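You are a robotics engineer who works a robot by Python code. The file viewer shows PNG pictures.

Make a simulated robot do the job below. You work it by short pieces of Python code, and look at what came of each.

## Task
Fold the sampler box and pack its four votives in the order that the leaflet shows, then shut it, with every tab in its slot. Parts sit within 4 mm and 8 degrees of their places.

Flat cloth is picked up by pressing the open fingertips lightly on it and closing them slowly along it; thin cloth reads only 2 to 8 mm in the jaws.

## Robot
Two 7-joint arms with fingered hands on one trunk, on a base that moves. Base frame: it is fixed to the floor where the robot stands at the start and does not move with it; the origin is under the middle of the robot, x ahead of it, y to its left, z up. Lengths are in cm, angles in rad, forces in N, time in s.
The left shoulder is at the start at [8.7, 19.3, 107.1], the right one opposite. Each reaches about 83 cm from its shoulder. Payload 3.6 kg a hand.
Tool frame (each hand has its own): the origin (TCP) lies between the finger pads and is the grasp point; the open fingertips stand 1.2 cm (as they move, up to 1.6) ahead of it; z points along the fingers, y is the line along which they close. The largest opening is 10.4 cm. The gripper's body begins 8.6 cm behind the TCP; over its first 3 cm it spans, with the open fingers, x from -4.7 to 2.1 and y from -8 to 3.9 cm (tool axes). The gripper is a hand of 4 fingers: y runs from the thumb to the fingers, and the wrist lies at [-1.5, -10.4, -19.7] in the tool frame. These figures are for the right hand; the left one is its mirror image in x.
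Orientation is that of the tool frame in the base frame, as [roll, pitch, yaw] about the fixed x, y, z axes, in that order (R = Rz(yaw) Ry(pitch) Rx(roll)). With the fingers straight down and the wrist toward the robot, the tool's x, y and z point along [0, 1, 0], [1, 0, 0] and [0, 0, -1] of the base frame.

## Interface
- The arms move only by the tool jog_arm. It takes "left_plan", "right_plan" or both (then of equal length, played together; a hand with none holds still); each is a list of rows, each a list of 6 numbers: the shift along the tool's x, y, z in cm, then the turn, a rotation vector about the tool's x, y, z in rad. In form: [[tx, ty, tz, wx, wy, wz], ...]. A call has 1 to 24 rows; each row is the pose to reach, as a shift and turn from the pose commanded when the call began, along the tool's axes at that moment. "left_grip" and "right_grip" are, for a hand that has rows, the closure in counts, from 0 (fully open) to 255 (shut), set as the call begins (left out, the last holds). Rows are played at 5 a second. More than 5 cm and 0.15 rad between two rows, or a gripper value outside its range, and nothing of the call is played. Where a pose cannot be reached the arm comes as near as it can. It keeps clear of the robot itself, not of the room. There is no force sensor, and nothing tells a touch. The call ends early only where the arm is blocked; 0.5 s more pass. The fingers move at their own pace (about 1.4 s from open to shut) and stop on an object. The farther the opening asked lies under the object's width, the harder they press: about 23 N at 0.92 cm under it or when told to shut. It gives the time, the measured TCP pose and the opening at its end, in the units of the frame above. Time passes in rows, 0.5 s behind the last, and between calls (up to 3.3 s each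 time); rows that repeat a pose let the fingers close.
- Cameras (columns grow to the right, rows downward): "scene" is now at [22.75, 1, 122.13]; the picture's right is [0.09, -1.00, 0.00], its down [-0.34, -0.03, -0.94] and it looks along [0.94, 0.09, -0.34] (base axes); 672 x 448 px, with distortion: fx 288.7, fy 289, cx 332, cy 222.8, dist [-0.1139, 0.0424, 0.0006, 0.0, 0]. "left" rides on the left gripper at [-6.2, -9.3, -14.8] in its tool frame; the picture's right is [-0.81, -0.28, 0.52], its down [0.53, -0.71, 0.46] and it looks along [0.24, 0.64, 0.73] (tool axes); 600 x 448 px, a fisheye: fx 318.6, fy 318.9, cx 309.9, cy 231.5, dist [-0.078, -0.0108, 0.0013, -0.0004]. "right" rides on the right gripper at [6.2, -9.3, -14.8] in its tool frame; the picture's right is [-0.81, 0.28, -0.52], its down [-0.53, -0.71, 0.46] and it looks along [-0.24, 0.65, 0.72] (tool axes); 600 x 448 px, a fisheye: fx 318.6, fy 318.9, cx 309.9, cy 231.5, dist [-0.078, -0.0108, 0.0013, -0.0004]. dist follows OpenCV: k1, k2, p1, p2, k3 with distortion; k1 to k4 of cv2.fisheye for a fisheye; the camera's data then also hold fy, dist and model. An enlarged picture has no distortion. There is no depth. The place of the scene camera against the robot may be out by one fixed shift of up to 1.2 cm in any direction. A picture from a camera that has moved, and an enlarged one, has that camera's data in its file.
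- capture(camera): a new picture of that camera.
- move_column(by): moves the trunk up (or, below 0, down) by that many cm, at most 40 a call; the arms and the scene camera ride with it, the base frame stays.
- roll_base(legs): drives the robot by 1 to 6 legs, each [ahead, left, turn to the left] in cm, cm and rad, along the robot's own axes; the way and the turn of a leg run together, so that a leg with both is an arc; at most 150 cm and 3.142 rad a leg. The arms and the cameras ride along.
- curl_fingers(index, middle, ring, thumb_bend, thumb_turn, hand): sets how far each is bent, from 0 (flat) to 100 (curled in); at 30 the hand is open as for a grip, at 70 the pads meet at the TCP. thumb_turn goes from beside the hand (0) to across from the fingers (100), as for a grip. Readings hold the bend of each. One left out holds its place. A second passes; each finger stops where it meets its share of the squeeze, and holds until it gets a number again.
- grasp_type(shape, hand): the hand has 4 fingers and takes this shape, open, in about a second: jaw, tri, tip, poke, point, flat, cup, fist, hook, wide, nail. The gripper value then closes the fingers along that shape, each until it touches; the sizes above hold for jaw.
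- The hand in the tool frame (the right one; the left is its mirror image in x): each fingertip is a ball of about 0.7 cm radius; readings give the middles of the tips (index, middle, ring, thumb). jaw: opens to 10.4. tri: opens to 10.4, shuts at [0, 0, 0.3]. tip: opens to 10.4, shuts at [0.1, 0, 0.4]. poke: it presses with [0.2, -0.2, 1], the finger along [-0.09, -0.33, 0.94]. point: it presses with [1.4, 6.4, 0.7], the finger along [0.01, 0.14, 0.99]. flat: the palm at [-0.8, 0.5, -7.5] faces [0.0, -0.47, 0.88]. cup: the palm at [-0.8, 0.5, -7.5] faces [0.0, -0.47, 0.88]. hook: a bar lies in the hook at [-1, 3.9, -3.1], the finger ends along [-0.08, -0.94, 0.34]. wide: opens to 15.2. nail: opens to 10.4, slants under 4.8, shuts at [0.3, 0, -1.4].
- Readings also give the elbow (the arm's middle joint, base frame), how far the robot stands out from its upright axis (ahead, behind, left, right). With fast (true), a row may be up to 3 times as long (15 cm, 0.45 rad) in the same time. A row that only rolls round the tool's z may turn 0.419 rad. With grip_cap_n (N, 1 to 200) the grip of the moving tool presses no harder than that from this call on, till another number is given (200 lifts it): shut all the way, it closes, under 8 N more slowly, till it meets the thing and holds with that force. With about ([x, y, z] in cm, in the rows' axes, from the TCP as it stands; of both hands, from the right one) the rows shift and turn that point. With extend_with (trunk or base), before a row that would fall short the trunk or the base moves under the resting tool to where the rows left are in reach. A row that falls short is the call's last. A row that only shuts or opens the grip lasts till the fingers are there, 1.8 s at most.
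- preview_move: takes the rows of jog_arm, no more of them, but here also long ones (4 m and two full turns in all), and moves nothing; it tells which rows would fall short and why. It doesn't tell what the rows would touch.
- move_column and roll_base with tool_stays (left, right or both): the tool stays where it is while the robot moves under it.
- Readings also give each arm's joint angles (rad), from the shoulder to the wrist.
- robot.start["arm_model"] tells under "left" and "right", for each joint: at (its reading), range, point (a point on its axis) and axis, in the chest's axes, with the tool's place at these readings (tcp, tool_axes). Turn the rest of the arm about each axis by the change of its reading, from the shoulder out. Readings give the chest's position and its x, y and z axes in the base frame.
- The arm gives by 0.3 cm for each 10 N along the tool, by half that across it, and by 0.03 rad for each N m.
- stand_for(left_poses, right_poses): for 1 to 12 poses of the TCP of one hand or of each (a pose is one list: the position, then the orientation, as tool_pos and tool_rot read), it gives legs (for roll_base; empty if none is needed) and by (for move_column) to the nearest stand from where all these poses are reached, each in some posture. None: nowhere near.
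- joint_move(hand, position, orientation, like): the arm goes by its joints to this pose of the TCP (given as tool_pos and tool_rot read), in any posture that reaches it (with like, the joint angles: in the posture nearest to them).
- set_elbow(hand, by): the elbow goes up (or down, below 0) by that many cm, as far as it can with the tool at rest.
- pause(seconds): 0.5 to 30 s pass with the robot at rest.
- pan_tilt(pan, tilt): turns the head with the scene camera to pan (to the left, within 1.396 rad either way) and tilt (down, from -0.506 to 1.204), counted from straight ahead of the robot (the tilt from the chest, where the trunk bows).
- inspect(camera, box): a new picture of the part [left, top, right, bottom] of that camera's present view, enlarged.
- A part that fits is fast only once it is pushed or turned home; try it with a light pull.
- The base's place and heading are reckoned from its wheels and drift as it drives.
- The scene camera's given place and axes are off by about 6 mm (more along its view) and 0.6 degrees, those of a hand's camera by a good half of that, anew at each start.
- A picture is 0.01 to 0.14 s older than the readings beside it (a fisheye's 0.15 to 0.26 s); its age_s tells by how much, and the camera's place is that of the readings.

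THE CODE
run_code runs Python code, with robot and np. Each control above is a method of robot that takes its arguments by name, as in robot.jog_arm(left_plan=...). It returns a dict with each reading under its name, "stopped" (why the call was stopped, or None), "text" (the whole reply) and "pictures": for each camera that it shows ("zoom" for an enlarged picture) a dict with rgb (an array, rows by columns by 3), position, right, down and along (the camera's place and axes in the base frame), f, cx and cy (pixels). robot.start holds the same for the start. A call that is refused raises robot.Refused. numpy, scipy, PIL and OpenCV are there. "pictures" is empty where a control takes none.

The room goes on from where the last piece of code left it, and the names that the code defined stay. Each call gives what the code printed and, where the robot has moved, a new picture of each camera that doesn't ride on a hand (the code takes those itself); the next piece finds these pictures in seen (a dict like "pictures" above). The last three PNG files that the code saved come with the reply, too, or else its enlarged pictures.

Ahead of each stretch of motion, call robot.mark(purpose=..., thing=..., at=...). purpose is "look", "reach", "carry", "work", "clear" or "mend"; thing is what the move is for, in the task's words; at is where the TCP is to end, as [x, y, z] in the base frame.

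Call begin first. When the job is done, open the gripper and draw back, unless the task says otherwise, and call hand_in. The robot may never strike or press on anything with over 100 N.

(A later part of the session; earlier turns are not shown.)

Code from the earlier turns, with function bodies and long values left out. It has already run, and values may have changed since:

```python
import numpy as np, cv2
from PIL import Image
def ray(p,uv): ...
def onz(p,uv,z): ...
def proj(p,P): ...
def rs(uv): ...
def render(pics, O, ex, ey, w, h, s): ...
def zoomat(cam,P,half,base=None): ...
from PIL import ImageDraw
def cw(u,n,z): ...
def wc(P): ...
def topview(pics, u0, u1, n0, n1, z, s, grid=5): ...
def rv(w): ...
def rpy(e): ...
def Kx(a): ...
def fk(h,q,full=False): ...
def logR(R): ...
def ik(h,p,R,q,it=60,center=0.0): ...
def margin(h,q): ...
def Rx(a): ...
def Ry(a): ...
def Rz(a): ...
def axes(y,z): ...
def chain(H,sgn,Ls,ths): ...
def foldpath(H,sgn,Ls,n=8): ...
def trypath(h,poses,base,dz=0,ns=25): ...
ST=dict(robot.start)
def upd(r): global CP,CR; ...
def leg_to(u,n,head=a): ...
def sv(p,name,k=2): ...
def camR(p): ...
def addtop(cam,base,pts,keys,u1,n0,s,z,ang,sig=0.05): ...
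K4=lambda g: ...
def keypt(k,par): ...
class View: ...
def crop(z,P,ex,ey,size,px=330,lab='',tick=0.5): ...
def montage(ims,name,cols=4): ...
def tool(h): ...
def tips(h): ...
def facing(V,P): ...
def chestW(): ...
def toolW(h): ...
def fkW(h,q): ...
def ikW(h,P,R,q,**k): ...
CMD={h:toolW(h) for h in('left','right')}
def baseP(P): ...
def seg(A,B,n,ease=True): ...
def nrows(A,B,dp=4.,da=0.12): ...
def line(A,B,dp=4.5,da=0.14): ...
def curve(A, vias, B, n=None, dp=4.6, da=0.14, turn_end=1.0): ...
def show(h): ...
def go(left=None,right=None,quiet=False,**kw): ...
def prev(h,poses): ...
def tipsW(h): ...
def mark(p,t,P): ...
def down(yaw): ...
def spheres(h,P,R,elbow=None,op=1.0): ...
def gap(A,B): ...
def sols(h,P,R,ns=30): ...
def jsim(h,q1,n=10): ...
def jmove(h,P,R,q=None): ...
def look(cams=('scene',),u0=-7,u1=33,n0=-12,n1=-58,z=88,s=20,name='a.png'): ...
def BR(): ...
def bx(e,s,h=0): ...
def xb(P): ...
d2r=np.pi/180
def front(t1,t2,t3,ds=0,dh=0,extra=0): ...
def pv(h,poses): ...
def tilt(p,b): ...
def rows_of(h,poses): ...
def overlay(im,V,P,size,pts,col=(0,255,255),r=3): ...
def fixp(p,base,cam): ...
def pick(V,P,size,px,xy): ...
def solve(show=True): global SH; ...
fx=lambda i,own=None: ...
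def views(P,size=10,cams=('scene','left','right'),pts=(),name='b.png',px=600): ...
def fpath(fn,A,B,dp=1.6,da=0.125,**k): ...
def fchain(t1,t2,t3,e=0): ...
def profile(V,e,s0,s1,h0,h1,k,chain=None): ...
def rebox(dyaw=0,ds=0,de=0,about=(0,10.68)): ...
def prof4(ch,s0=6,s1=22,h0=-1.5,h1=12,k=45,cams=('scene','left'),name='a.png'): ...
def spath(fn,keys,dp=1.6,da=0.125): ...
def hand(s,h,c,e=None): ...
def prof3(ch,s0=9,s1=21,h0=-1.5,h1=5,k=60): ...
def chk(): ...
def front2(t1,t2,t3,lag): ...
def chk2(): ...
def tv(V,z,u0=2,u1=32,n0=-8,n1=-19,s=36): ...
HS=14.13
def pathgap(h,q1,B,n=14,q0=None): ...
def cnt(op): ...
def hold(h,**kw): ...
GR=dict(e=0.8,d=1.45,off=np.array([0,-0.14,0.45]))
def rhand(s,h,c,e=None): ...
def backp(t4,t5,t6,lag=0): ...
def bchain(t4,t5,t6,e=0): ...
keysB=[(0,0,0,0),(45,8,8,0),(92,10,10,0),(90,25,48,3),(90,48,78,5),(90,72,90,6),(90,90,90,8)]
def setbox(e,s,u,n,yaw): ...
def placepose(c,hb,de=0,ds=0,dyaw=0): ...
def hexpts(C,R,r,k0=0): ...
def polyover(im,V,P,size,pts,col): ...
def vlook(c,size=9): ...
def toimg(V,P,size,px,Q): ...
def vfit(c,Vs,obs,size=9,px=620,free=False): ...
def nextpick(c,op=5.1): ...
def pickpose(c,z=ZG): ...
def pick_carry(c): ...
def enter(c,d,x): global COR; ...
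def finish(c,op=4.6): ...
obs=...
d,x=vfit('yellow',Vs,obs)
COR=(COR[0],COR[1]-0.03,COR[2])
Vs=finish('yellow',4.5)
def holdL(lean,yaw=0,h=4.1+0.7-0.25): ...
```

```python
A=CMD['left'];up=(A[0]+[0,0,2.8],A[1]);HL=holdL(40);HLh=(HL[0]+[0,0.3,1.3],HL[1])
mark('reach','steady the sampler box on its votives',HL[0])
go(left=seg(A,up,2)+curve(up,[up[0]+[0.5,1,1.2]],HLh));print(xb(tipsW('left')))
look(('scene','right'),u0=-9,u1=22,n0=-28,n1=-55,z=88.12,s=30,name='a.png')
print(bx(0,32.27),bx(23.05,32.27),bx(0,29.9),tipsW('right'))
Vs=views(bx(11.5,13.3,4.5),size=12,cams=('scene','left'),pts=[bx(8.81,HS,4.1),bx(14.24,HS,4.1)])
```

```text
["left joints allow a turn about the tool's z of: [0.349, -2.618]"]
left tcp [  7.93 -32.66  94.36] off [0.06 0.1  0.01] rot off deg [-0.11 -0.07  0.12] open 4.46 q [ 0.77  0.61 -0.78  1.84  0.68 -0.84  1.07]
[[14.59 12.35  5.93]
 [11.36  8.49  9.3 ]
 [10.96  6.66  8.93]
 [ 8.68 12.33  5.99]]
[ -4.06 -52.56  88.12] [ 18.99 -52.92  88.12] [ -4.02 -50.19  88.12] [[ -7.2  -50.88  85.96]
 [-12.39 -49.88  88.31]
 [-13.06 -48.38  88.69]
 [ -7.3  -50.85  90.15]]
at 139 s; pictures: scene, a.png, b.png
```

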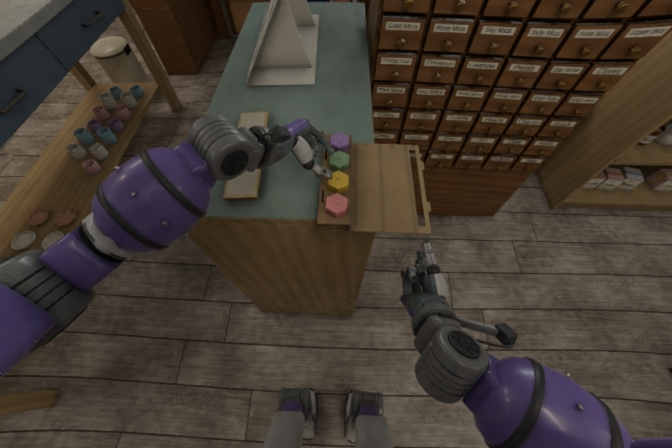

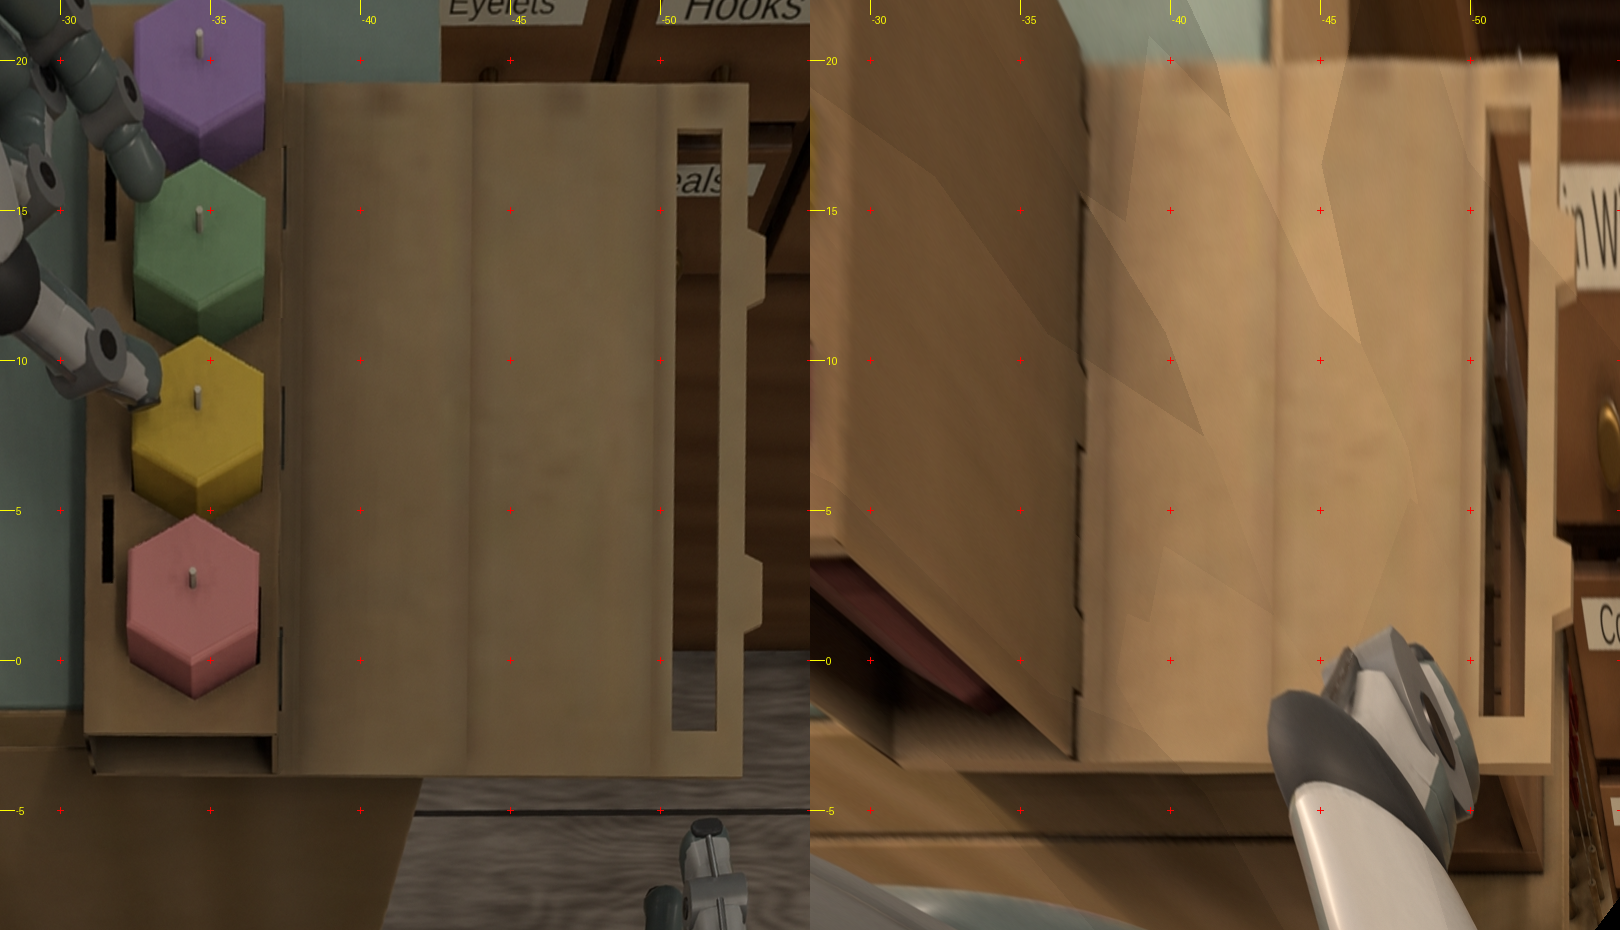

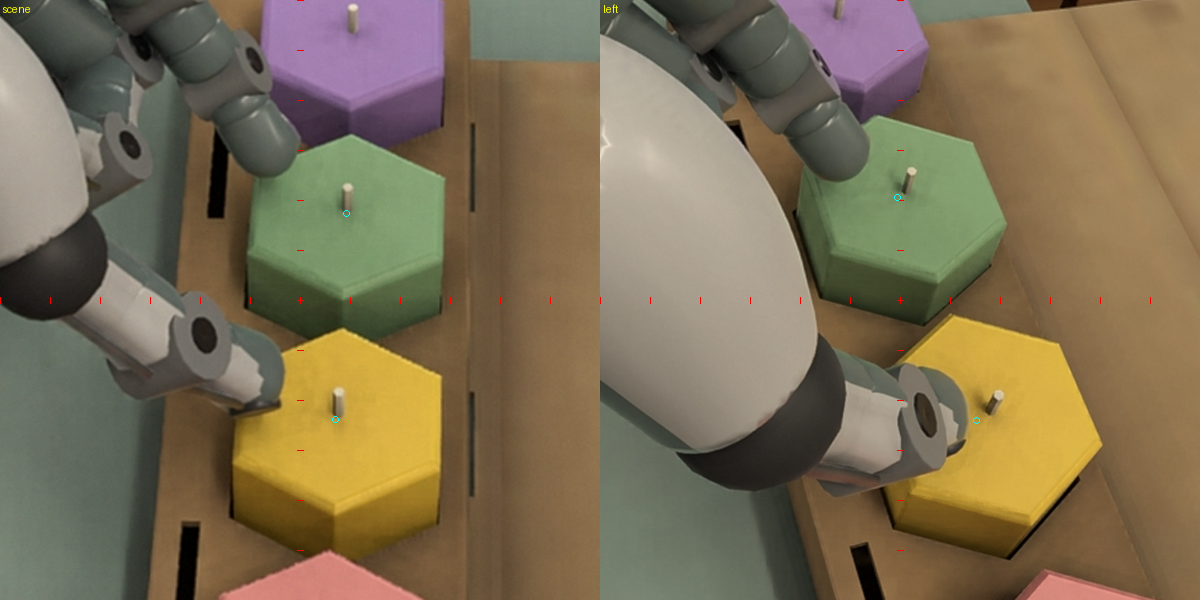

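```python
setbox(0,32.27,-3.83,-52.72,-0.5)
HL=holdL(40);HL=(HL[0]+BR()@[0,-0.05,0],HL[1]);F0=backp(0,0,0);F0=(F0[0]+[0,0,0.05],F0[1])
mark('reach','lid flap of the sampler box',F0[0])
go(left=seg(CMD['left'],HL,4),right=seg(CMD['right'],F0,4));print(xb(tipsW('left')),ST['left_fingertips'],xb(tipsW('right')))
hold('right',right_grip=255,grip_cap_n=200);print(xb(tipsW('right')))
Vs=views(bx(0.5,30.7,0),size=9,cams=('scene','right'),pts=[bx(0,32.27),bx(0,29.3),bx(1.5,29.9),bx(1.5,31.36)])
Vs=views(bx(11.5,13.3,4.5),size=12,cams=('scene','right'),pts=[bx(8.81,HS,4.1),bx(14.24,HS,4.1)],name='a.png')
```

```text
["left joints allow a turn about the tool's z of: [0.349, -2.618]", "right joints allow a turn about the tool's z of: [2.793, -5.236]"]
left tcp [  8.02 -33.14  93.53] off [0.06 0.04 0.48] rot off deg [-0.11 -0.33 -0.47] open 4.46 q [ 0.76  0.59 -0.79  1.81  0.67 -0.82  1.06]
right tcp [ -3.53 -50.98  88.09] off [-0.06  0.24  0.13] rot off deg [-0.06 -0.1   0.43] open 2.32 q [ 0.12  0.7  -0.81  2.16  2.63  1.06  1.21]
[[14.6  12.78  5.11]
 [11.39  8.89  8.47]
 [11.01  7.06  8.09]
 [ 8.68 12.94  5.26]] [[0.07, 2.92, 0.35], [0.85, -0.3, -4.72], [2.49, -0.7, -5.61], [-0.21, -3.0, 0.35]] [[ 0.69 30.53 -1.99]
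 [-4.51 29.59  0.36]
 [-5.19 28.09  0.75]
 [ 0.59 30.51  2.2 ]]
right tcp [ -3.48 -50.99  88.12] off [-0.01  0.22  0.16] rot off deg [-0.06 -0.22  0.49] open 0.0 q [ 0.12  0.7  -0.81  2.16  2.63  1.06  1.21]
[[0.27, 0.4, 0.45], [-0.96, -0.42, -5.0], [-2.55, -0.73, -5.83], [-0.04, -0.6, 0.29]] 141.2
[[ 0.79 30.8  -0.4 ]
 [-4.67 29.62  0.4 ]
 [-5.52 28.04  0.7 ]
 [ 0.62 30.49  0.6 ]]
at 141 s; pictures: scene, b.png, a.png
```

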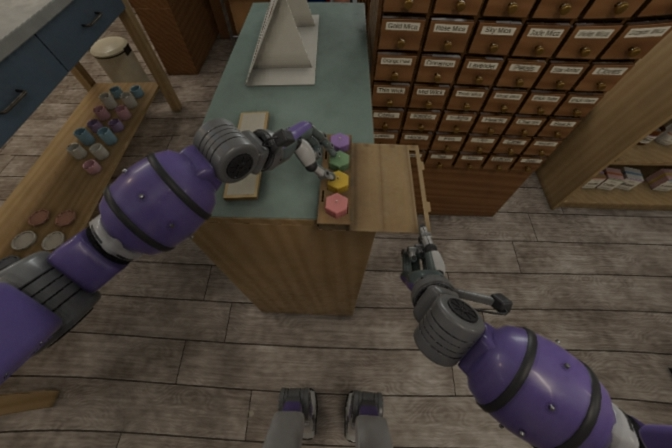

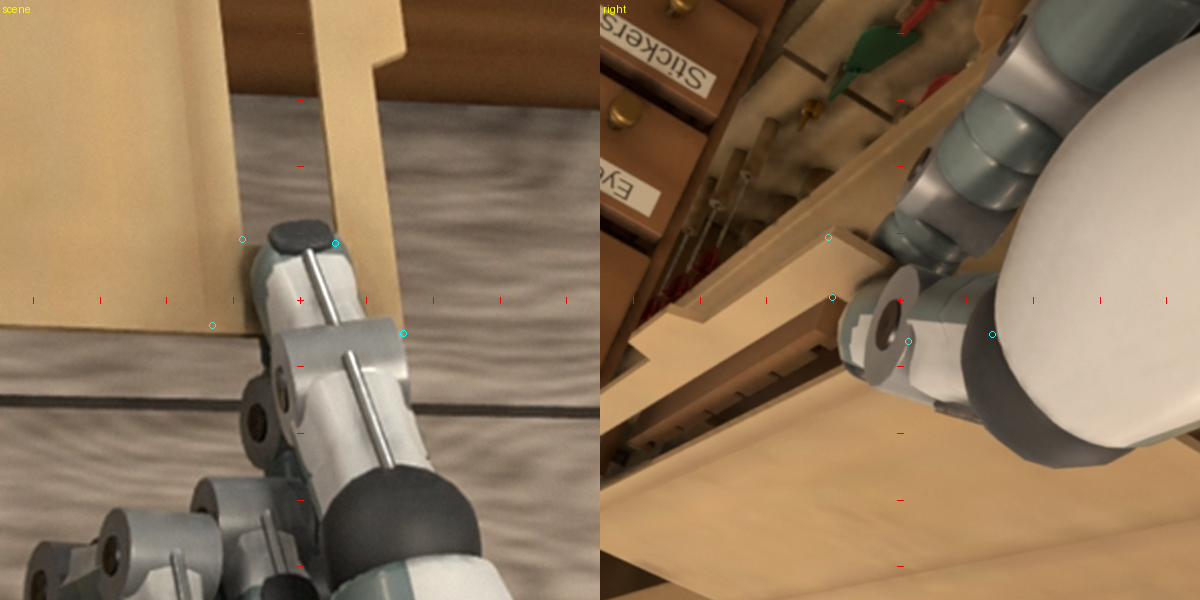

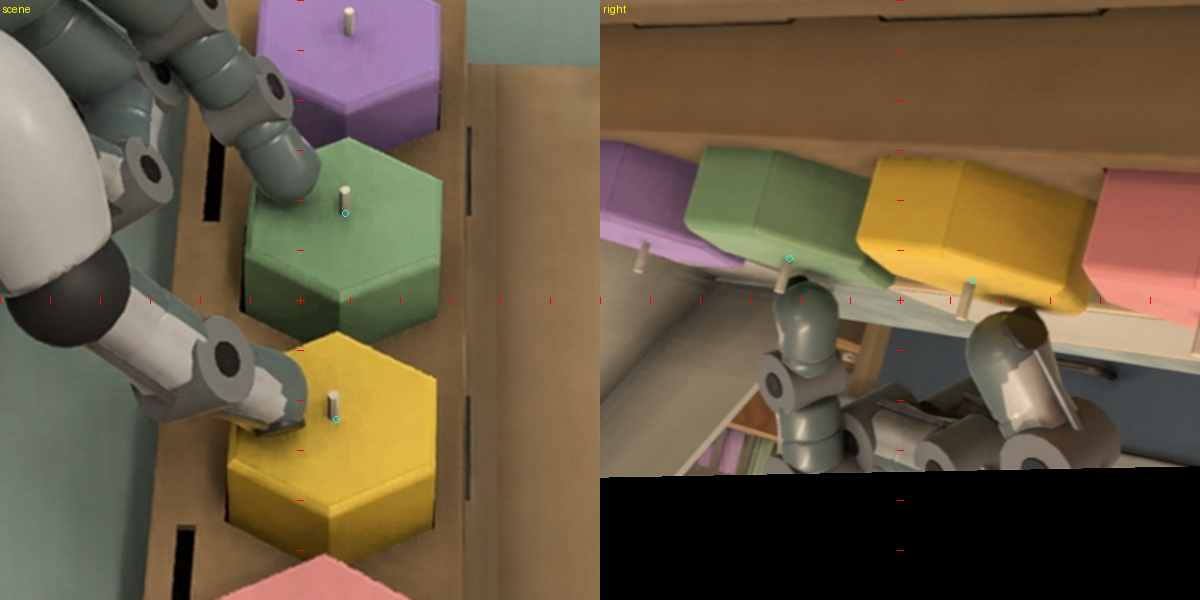

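```python
GR['off']=np.array([0,-0.1,0.45])
path=spath(backp,[(0,0,0,0),(40,9,8,0),(91,11,10,0)],dp=2.2);print(len(path),pv('right',path))
mark('work','fold up the back wall of the sampler box',path[-1][0])
HL2=(CMD['left'][0]+[0,0,0.2],CMD['left'][1])
go(right=path,left=[HL2]);print(ST['right_fingertips'])
Vs=prof4(bchain(91,11,10),s0=9,s1=22,h0=-1.5,h1=16,k=34,cams=('scene','right','left'))
```

```text
17 every row is in reach
["left joints allow a turn about the tool's z of: [0.349, -2.618]", "right joints allow a turn about the tool's z of: [0.175, -2.618]"]
left tcp [  8.14 -33.17  93.57] off [0.18 0.01 0.32] rot off deg [-0.22  0.03  0.2 ] open 4.68 q [ 0.76  0.58 -0.79  1.81  0.66 -0.84  1.07]
right tcp [ -3.27 -36.23 101.06] off [ 0.06 -0.08 -0.01] rot off deg [ 0.18  0.11 -0.25] open 0.0 q [ 0.34  0.07 -1.15  1.67  1.43  1.75 -0.42]
[[0.27, 0.4, 0.45], [-0.88, -0.16, -5.87], [-2.54, -0.44, -6.59], [-0.04, -0.6, 0.29]]
at 145 s; pictures: scene, a.png
```

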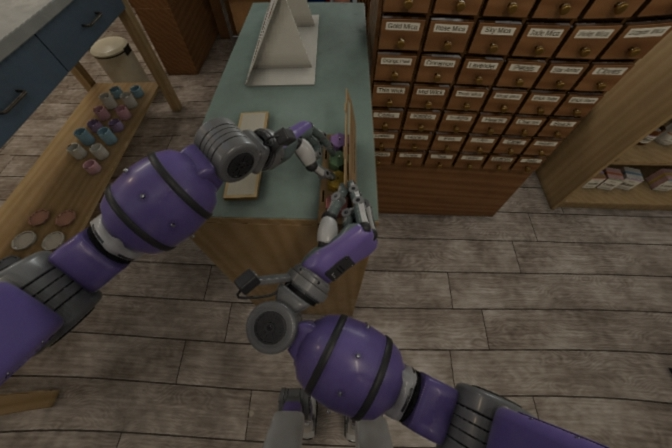

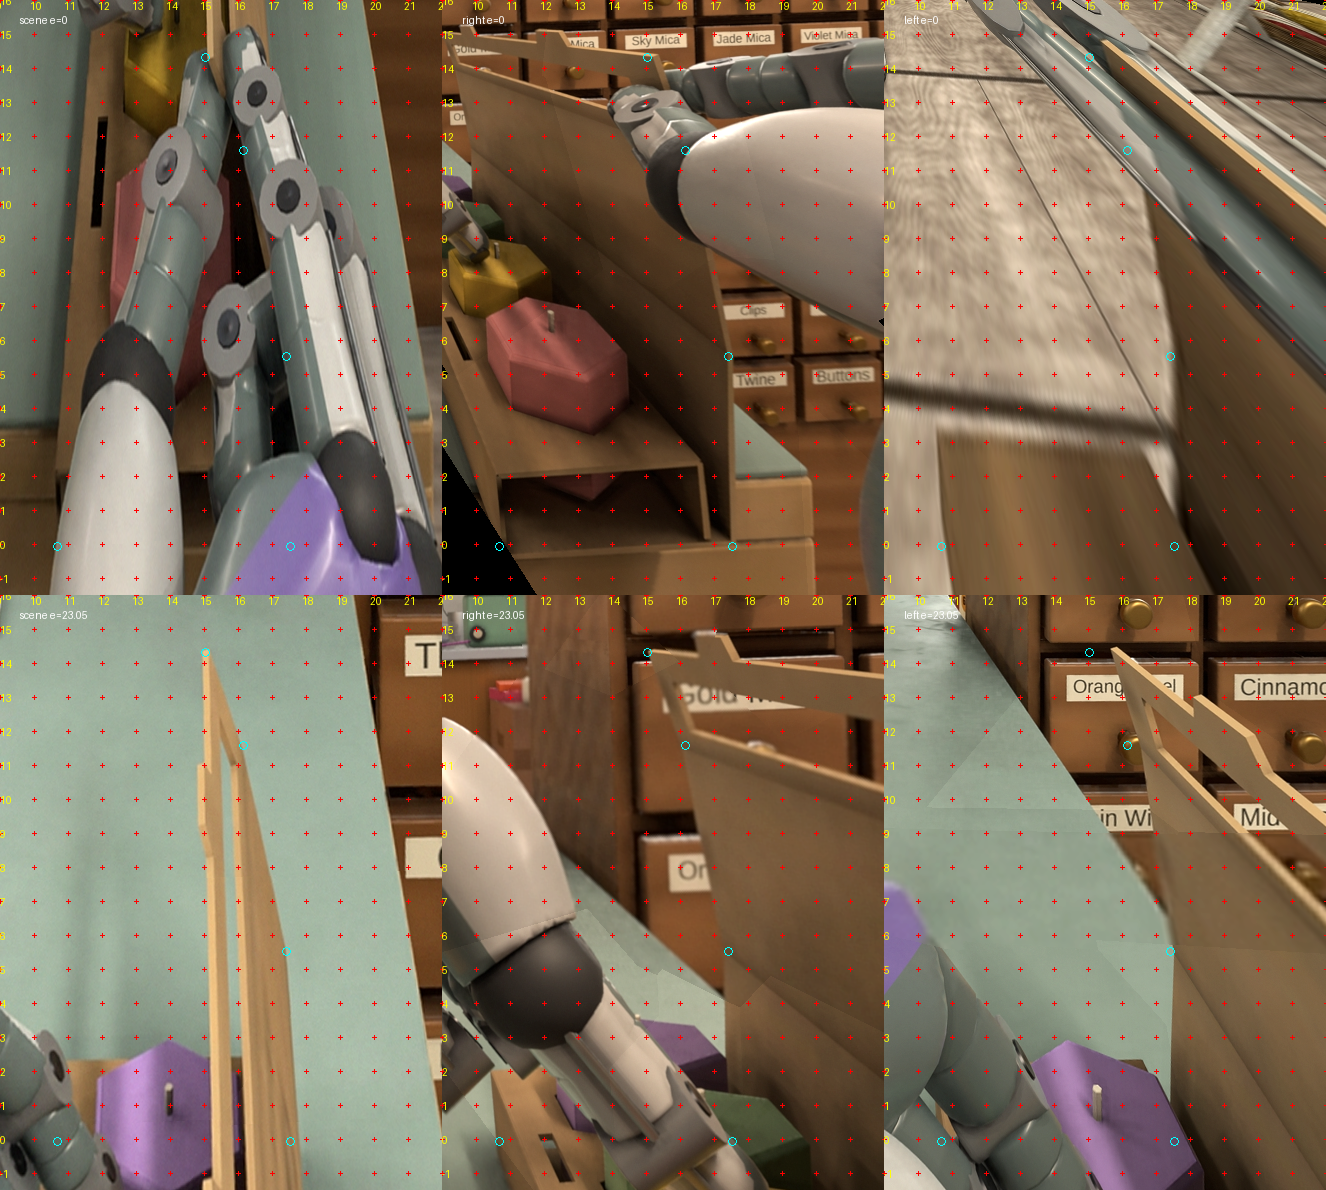

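```python
print(xb(wc(Vs[1].p['position'])))
V=Vs[1];V.zs=[]
im1=profile(V,0,9,21,-1.5,6.5,80,fchain(90,90,90))
V=Vs[0];V.zs=[]
im2=profile(V,23.05,9,21,-1.5,6.5,80,fchain(90,90,90))
montage([im1,im2],'a.png',2)
look(('scene',),u0=-8,u1=22,n0=-28,n1=-42,z=90.53,s=30,name='b.png')
```

```text
[-14.45   5.2   15.48]
at 145 s; pictures: a.png, b.png
```

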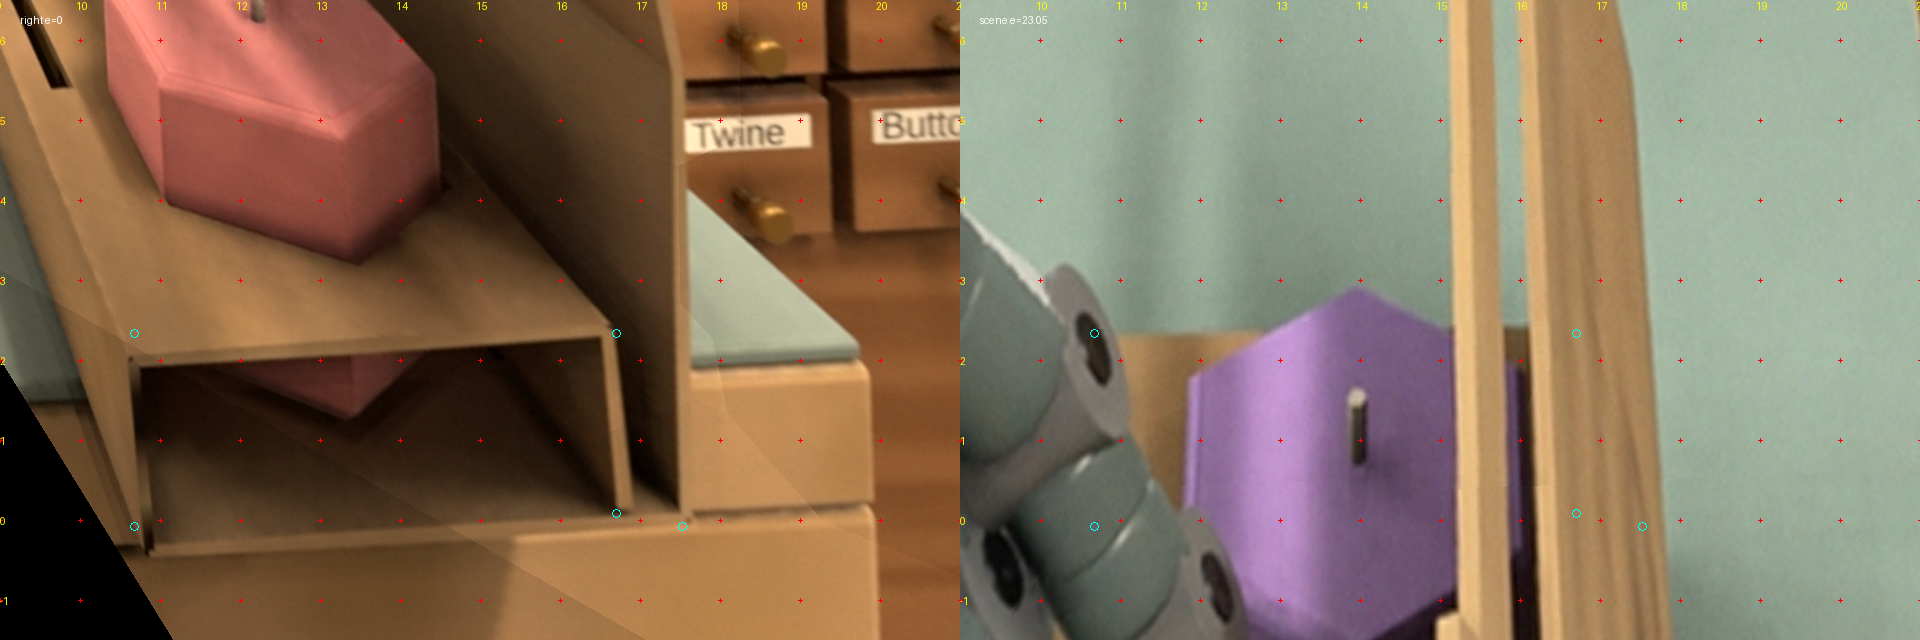

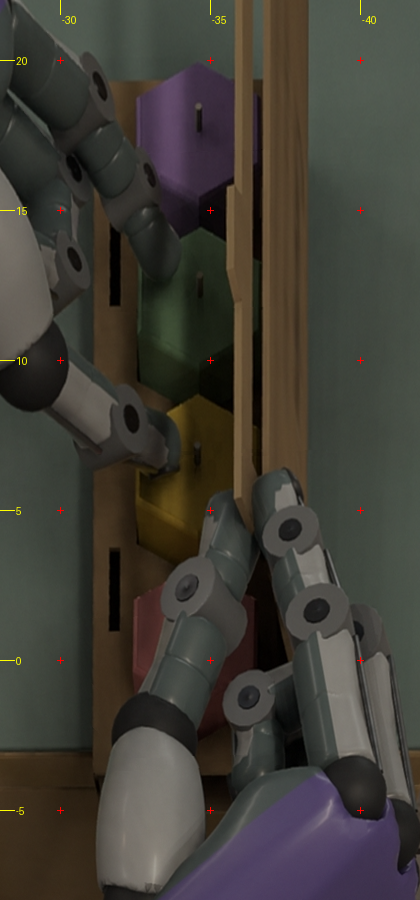

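```python
V=View('right');print({k:v for k,v in V.raw.items() if k!='rgb'})
Pm,Rm=tool('right');print(Rm.T@camR(V.raw),Rm.T@(V.raw['position']-Pm))
z=V.zoom(cw(*bx(0,15,1)),90);print(Rm.T@camR(V.zs[-1]),np.linalg.det(camR(V.zs[-1])),V.zs[-1]['f'],V.zs[-1]['cx'],V.zs[-1]['cy'])
def drawon(p,k=2):
    im=Image.fromarray(p['rgb']).resize((p['rgb'].shape[1]*k,p['rgb'].shape[0]*k),Image.LANCZOS);d=ImageDraw.Draw(im)
    L=[[-1.4,n,87.95] for n in np.arange(-42.7,-20,1.5)]+[[-1.4,-42.7,z_] for z_ in np.arange(76,88,1.5)]+[[u,-42.7,87.95] for u in np.arange(-1.4,30,2)]+fchain(90,90,90)+bchain(91,11,10)
    for x,y in (proj(p,[cw(*q) for q in L])+0.5)*k:d.ellipse([x-3,y-3,x+3,y+3],outline=(0,255,255))
    return im
drawon(V.p).save('a.png');drawon(z).save('b.png')
```

```text
{'position': array([ 42.74, -21.51, 103.34]), 'right': array([-0.36, -0.67, -0.65]), 'down': array([ 0.33,  0.56, -0.76]), 'along': array([ 0.87, -0.49,  0.01]), 'f': 318.6, 'cx': 309.9, 'cy': 231.5, 'fy': 318.9, 'dist': array([-0.08, -0.01,  0.  , -0.  ]), 'model': 'fisheye', 'age_s': 0.184}
[[-0.81 -0.53 -0.24]
 [ 0.28 -0.71  0.64]
 [-0.51  0.45  0.73]] [  6.06  -9.09 -14.85]
[[-0.81 -0.53 -0.24]
 [ 0.28 -0.71  0.64]
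 [-0.51  0.45  0.73]] 0.9999673021570002 563.8 -20.9 -65.2
at 145 s; pictures: a.png, b.png
```

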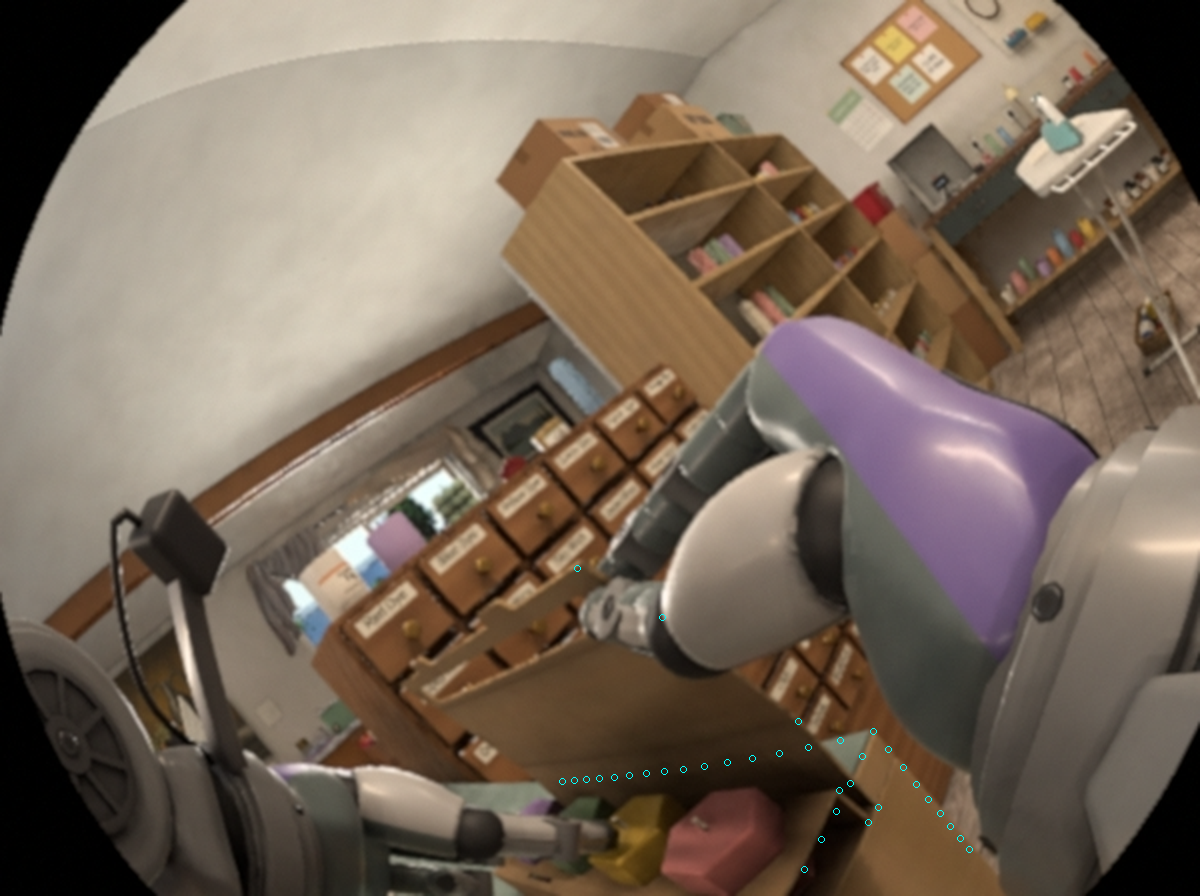

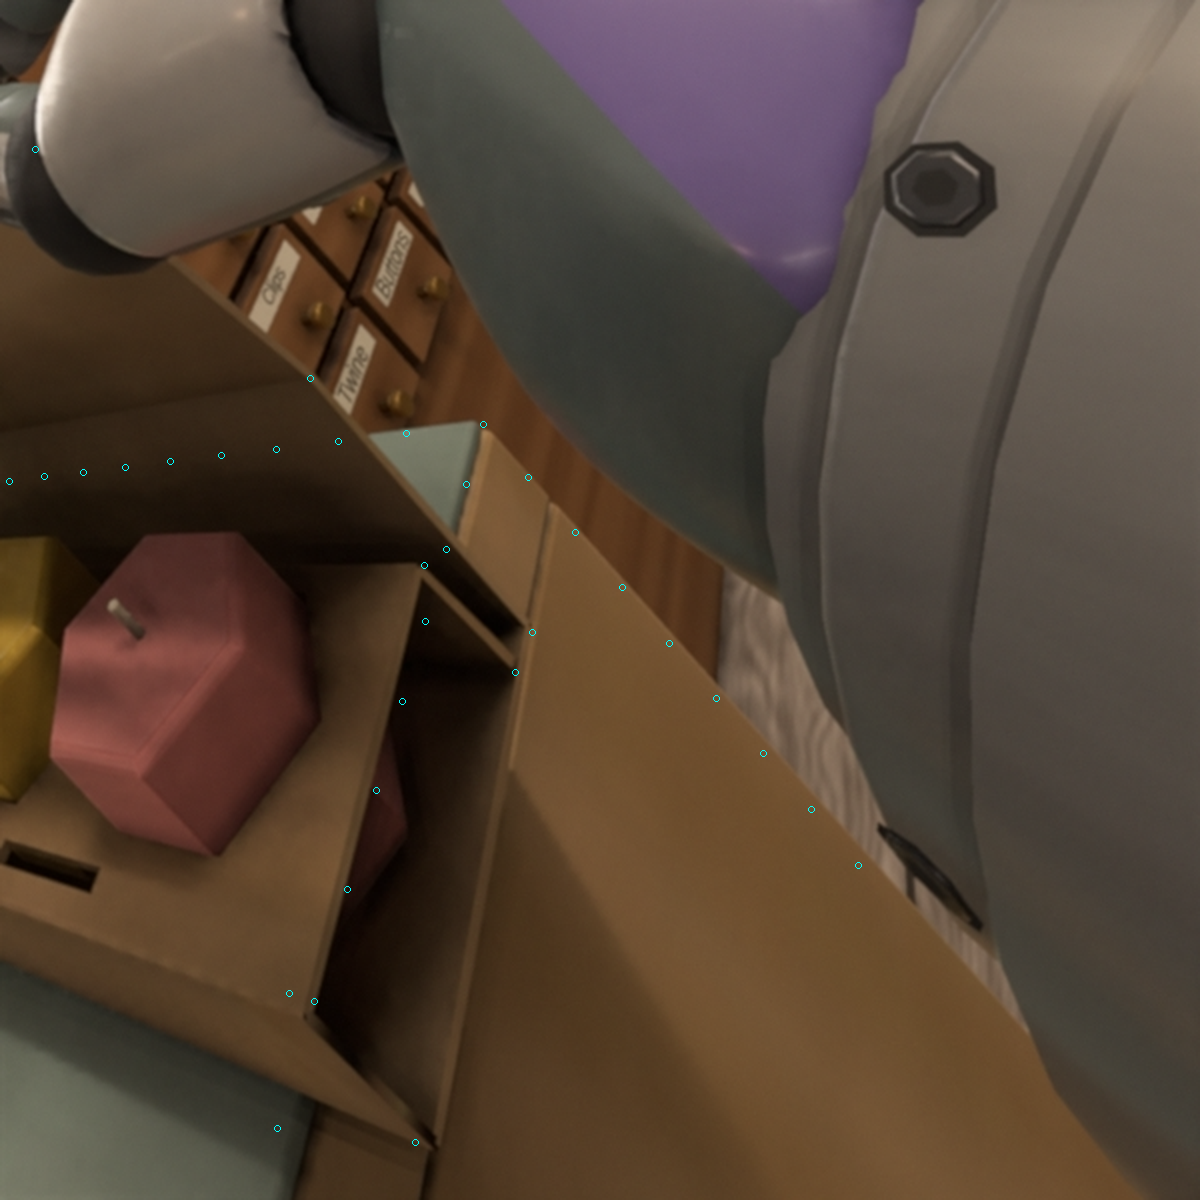

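```python
p1=spath(backp,[(91,11,10,0),(85,26,30,2),(81,38,48,4)],dp=2.2)
p2=spath(backp,[(81,38,48,4),(80,58,72,6),(83,79,87,8)],dp=2.2)
A=CMD['left'];Rl=A[1];Pw=bx(12.5,10.6-0.7-0.55,1.35)-Rl@[0,-0.07,0.55]
pl=curve(A,[A[0]+BR()@[0,1.0,2.2],Pw+BR()@[0,2.2,4.5]],(Pw,Rl),n=9)
PR=p1+[p1[-1]]*0+p2;n1=len(p1)-3;PL=[A]*n1+pl;PL+= [PL[-1]]*(len(PR)-len(PL));print(len(p1),len(p2),len(PL))
from scipy.interpolate import PchipInterpolator
def panels(P,R):
    # flap and lid from the pinch pose
    c=P+R@GR['off'];dirv=R[:,0];H6=c-dirv*GR['d'];out=[]
    for t in np.linspace(0,3.6,5):out+=[np.r_[H6+dirv*t+BR()@[e_-0.8,0,0],0.1] for e_ in np.linspace(0,23,16)]
    return np.array(out)
print([ (gap(spheres('left',*l,None,0.45),panels(*r))[0],gap(spheres('left',*l,None,0.45),spheres('right',*r,None,0))[0]) for l,r in zip(PL,PR)])
print([xb(l[0]+l[1]@[0,-0.07,0.55])[1:] for l in pl])
print(pv('right',PR),pv('left',pl))
```

```text
9 13 22
[(np.float64(5.2), np.float64(6.8)), (np.float64(5.1), np.float64(6.6)), (np.float64(4.8), np.float64(6.4)), (np.float64(4.4), np.float64(6.3)), (np.float64(3.9), np.float64(6.2)), (np.float64(3.5), np.float64(6.0)), (np.float64(3.0), np.float64(6.1)), (np.float64(2.4), np.float64(6.4)), (np.float64(2.4), np.float64(6.7)), (np.float64(2.9), np.float64(7.3)), (np.float64(3.5), np.float64(7.8)), (np.float64(3.9), np.float64(7.8)), (np.float64(4.2), np.float64(6.9)), (np.float64(4.1), np.float64(5.8)), (np.float64(4.0), np.float64(4.5)), (np.float64(3.6), np.float64(4.1)), (np.float64(3.3), np.float64(3.9)), (np.float64(3.2), np.float64(3.9)), (np.float64(2.9), np.float64(3.7)), (np.float64(2.6), np.float64(3.9)), (np.float64(2.1), np.float64(4.3)), (np.float64(1.7), np.float64(4.1))]
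[array([12.68,  5.17]), array([12.13,  5.58]), array([11.34,  5.81]), array([10.42,  5.72]), array([9.56, 5.27]), array([8.98, 4.48]), array([8.78, 3.45]), array([8.96, 2.35]), array([9.35, 1.35])]
every row is in reach every row is in reach
at 145 s; pictures: scene
```

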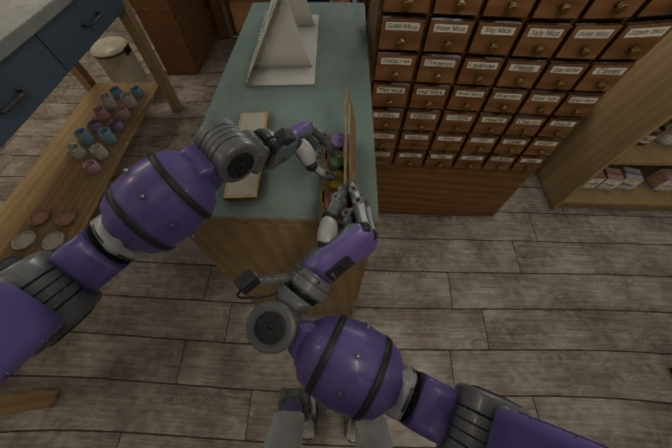

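```python
pl=curve(A,[A[0]+BR()@[0,0.3,2.8],Pw+BR()@[0,2.2,4.5]],(Pw,Rl),n=9);PL=[A]*n1+pl
mark('work','shut the lid of the sampler box, tabs into the deck slots',backp(90,90,90)[0])
go(left=PL,right=PR);print(ST['right_fingertips'],xb(tipsW('right')),xb(tipsW('left')))
def profL(ch,s0=8,s1=20,h0=-1,h1=9,k=56):
    Vs=[View(c) for c in('scene','right','left')]
    montage([profile(V,0,s0,s1,h0,h1,k,ch) for V in Vs[:2]]+[profile(V,23.05,s0,s1,h0,h1,k,ch) for V in (Vs[0],Vs[2])],'a.png',2);return Vs
Vs=profL(bchain(83,79,87)+fchain(90,90,90))
```

```text
["left joints allow a turn about the tool's z of: [0.349, -2.793]", "right joints allow a turn about the tool's z of: [2.094, -0.175]"]
left tcp [  8.87 -29.55  89.89] off [-0.07  0.   -0.  ] rot off deg [ 0.06 -0.03  0.24] open 4.62 q [ 0.73  0.64 -0.79  1.71  0.77 -0.7   0.94]
right tcp [ -3.29 -32.22  94.33] off [ 0.01 -0.04  0.15] rot off deg [-0.12 -0.15  0.19] open 0.0 q [ 0.37  0.56 -1.17  1.92  1.42  0.6  -2.5 ]
[[0.72, -2.23, -1.01], [-0.86, -0.08, -5.94], [-2.54, -0.44, -6.59], [-0.62, 0.98, -0.48]] [[-0.64 13.78  5.01]
 [-5.58 12.05  7.01]
 [-6.24 12.78  8.57]
 [-0.13 10.95  7.03]] [[15.5   9.28  1.45]
 [12.18  5.31  4.84]
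 [11.77  3.49  4.47]
 [ 9.41  9.12  1.55]]
at 151 s; pictures: scene, a.png
```

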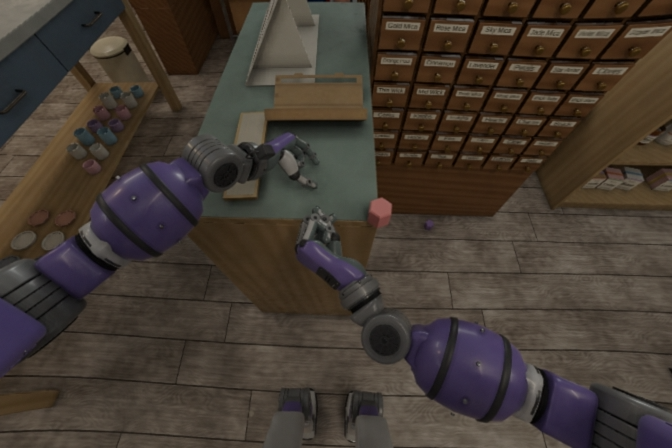

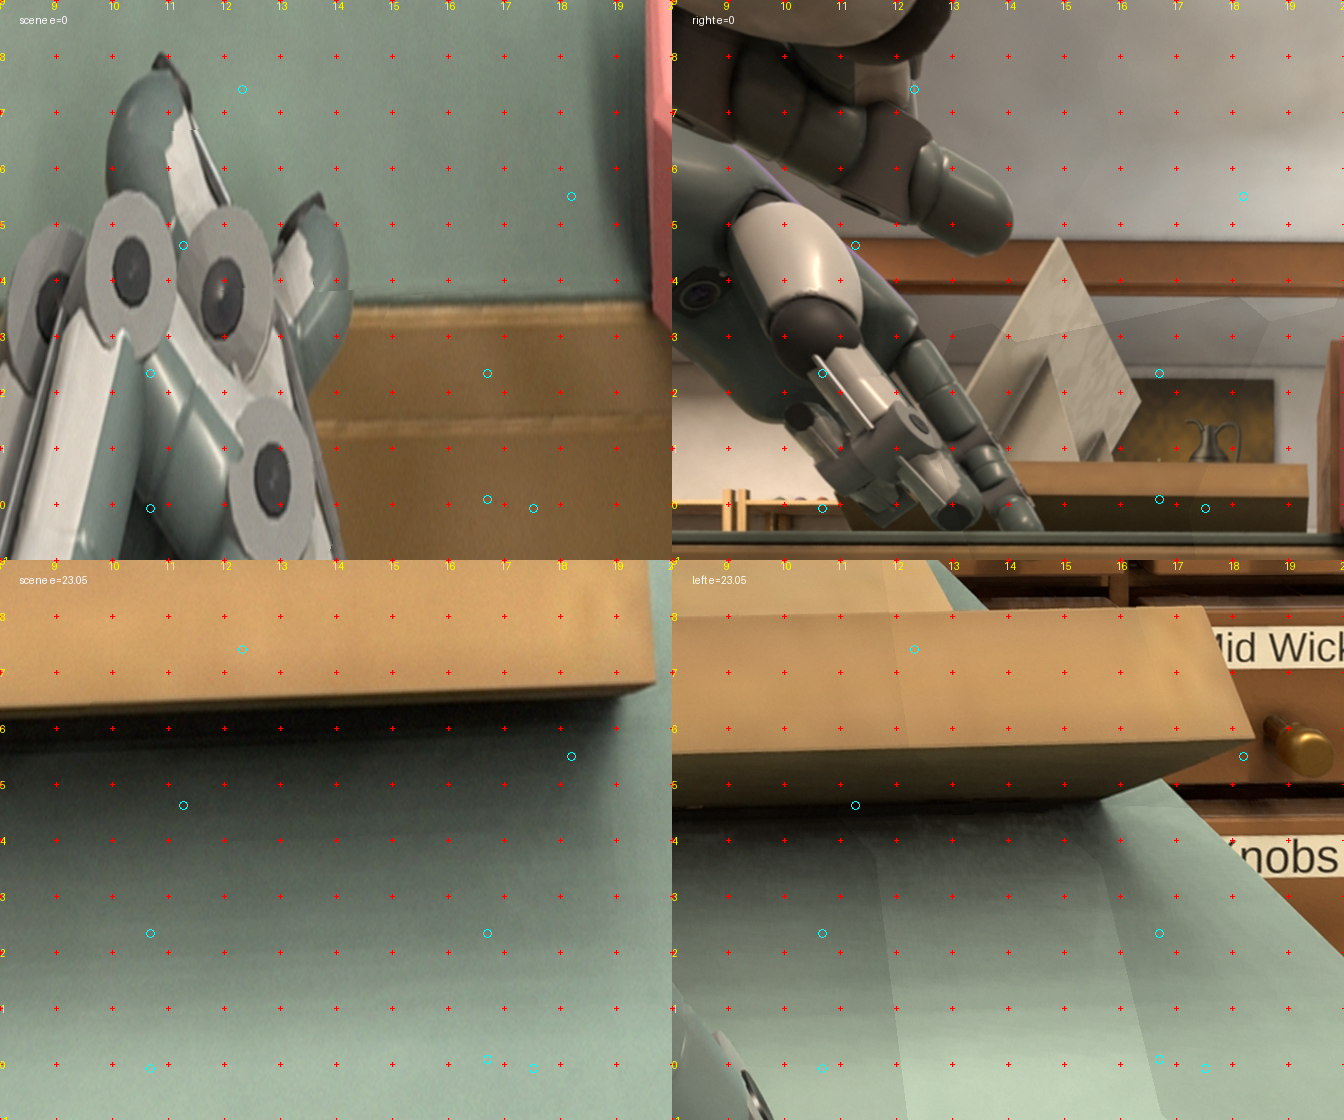

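```python
VS=View('scene');sv(VS.raw,'a.png')
z=robot.inspect(camera='scene',box=[235,40,395,147])['pictures']['zoom'];sv(z,'b.png')
z=robot.inspect(camera='scene',box=[350,130,560,270])['pictures']['zoom'];sv(z,'c.png')
print(ST['text'])
```

```text
time: 150.0
left_tool_pos: [69.77, -18.68, 89.89]
left_tool_rot: [3.141, 0.697, 1.826]
left_opening: 4.62
left_shape: tip
left_bend: [52.0, 93.0, 95.0, 52.0, 100.0]
left_fingertips: [[-0.02, 3.0, 0.44], [0.85, -0.3, -4.72], [2.49, -0.7, -5.61], [0.05, -3.09, 0.24]]
left_joint angles: [0.73, 0.635, -0.785, 1.709, 0.766, -0.7, 0.942]
left_elbow: [29.3, 2.84, 105.25]
right_tool_pos: [58.7, -24.38, 94.33]
right_tool_rot: [1.559, 1.346, 1.814]
right_opening: 0.0
right_shape: tip
right_bend: [80.0, 100.0, 100.0, 78.0, 100.0]
right_fingertips: [[0.72, -2.23, -1.01], [-0.86, -0.08, -5.94], [-2.54, -0.44, -6.59], [-0.62, 0.98, -0.48]]
right_joint angles: [0.367, 0.564, -1.171, 1.916, 1.417, 0.604, -2.503]
right_elbow: [37.49, -67.36, 100.21]
left joints allow a turn about the tool's z of: [0.349, -2.793]
right joints allow a turn about the tool's z of: [2.094, -0.175]
trunk travel left (down, up): [-50.0, 3.6]
robot x, y, heading: [21.99, -36.66, 0.252]
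stands out: [56.0, 26.0, 44.0, 40.6]
chest position: [23.26, -36.22, 128.2]
chest axes: [[0.9338, 0.2415, -0.264], [-0.2504, 0.9681, 0.0], [0.2556, 0.0661, 0.9645]]
head pan, tilt: [0.051, 1.049]
at 151 s; pictures: a.png, b.png, c.png
```

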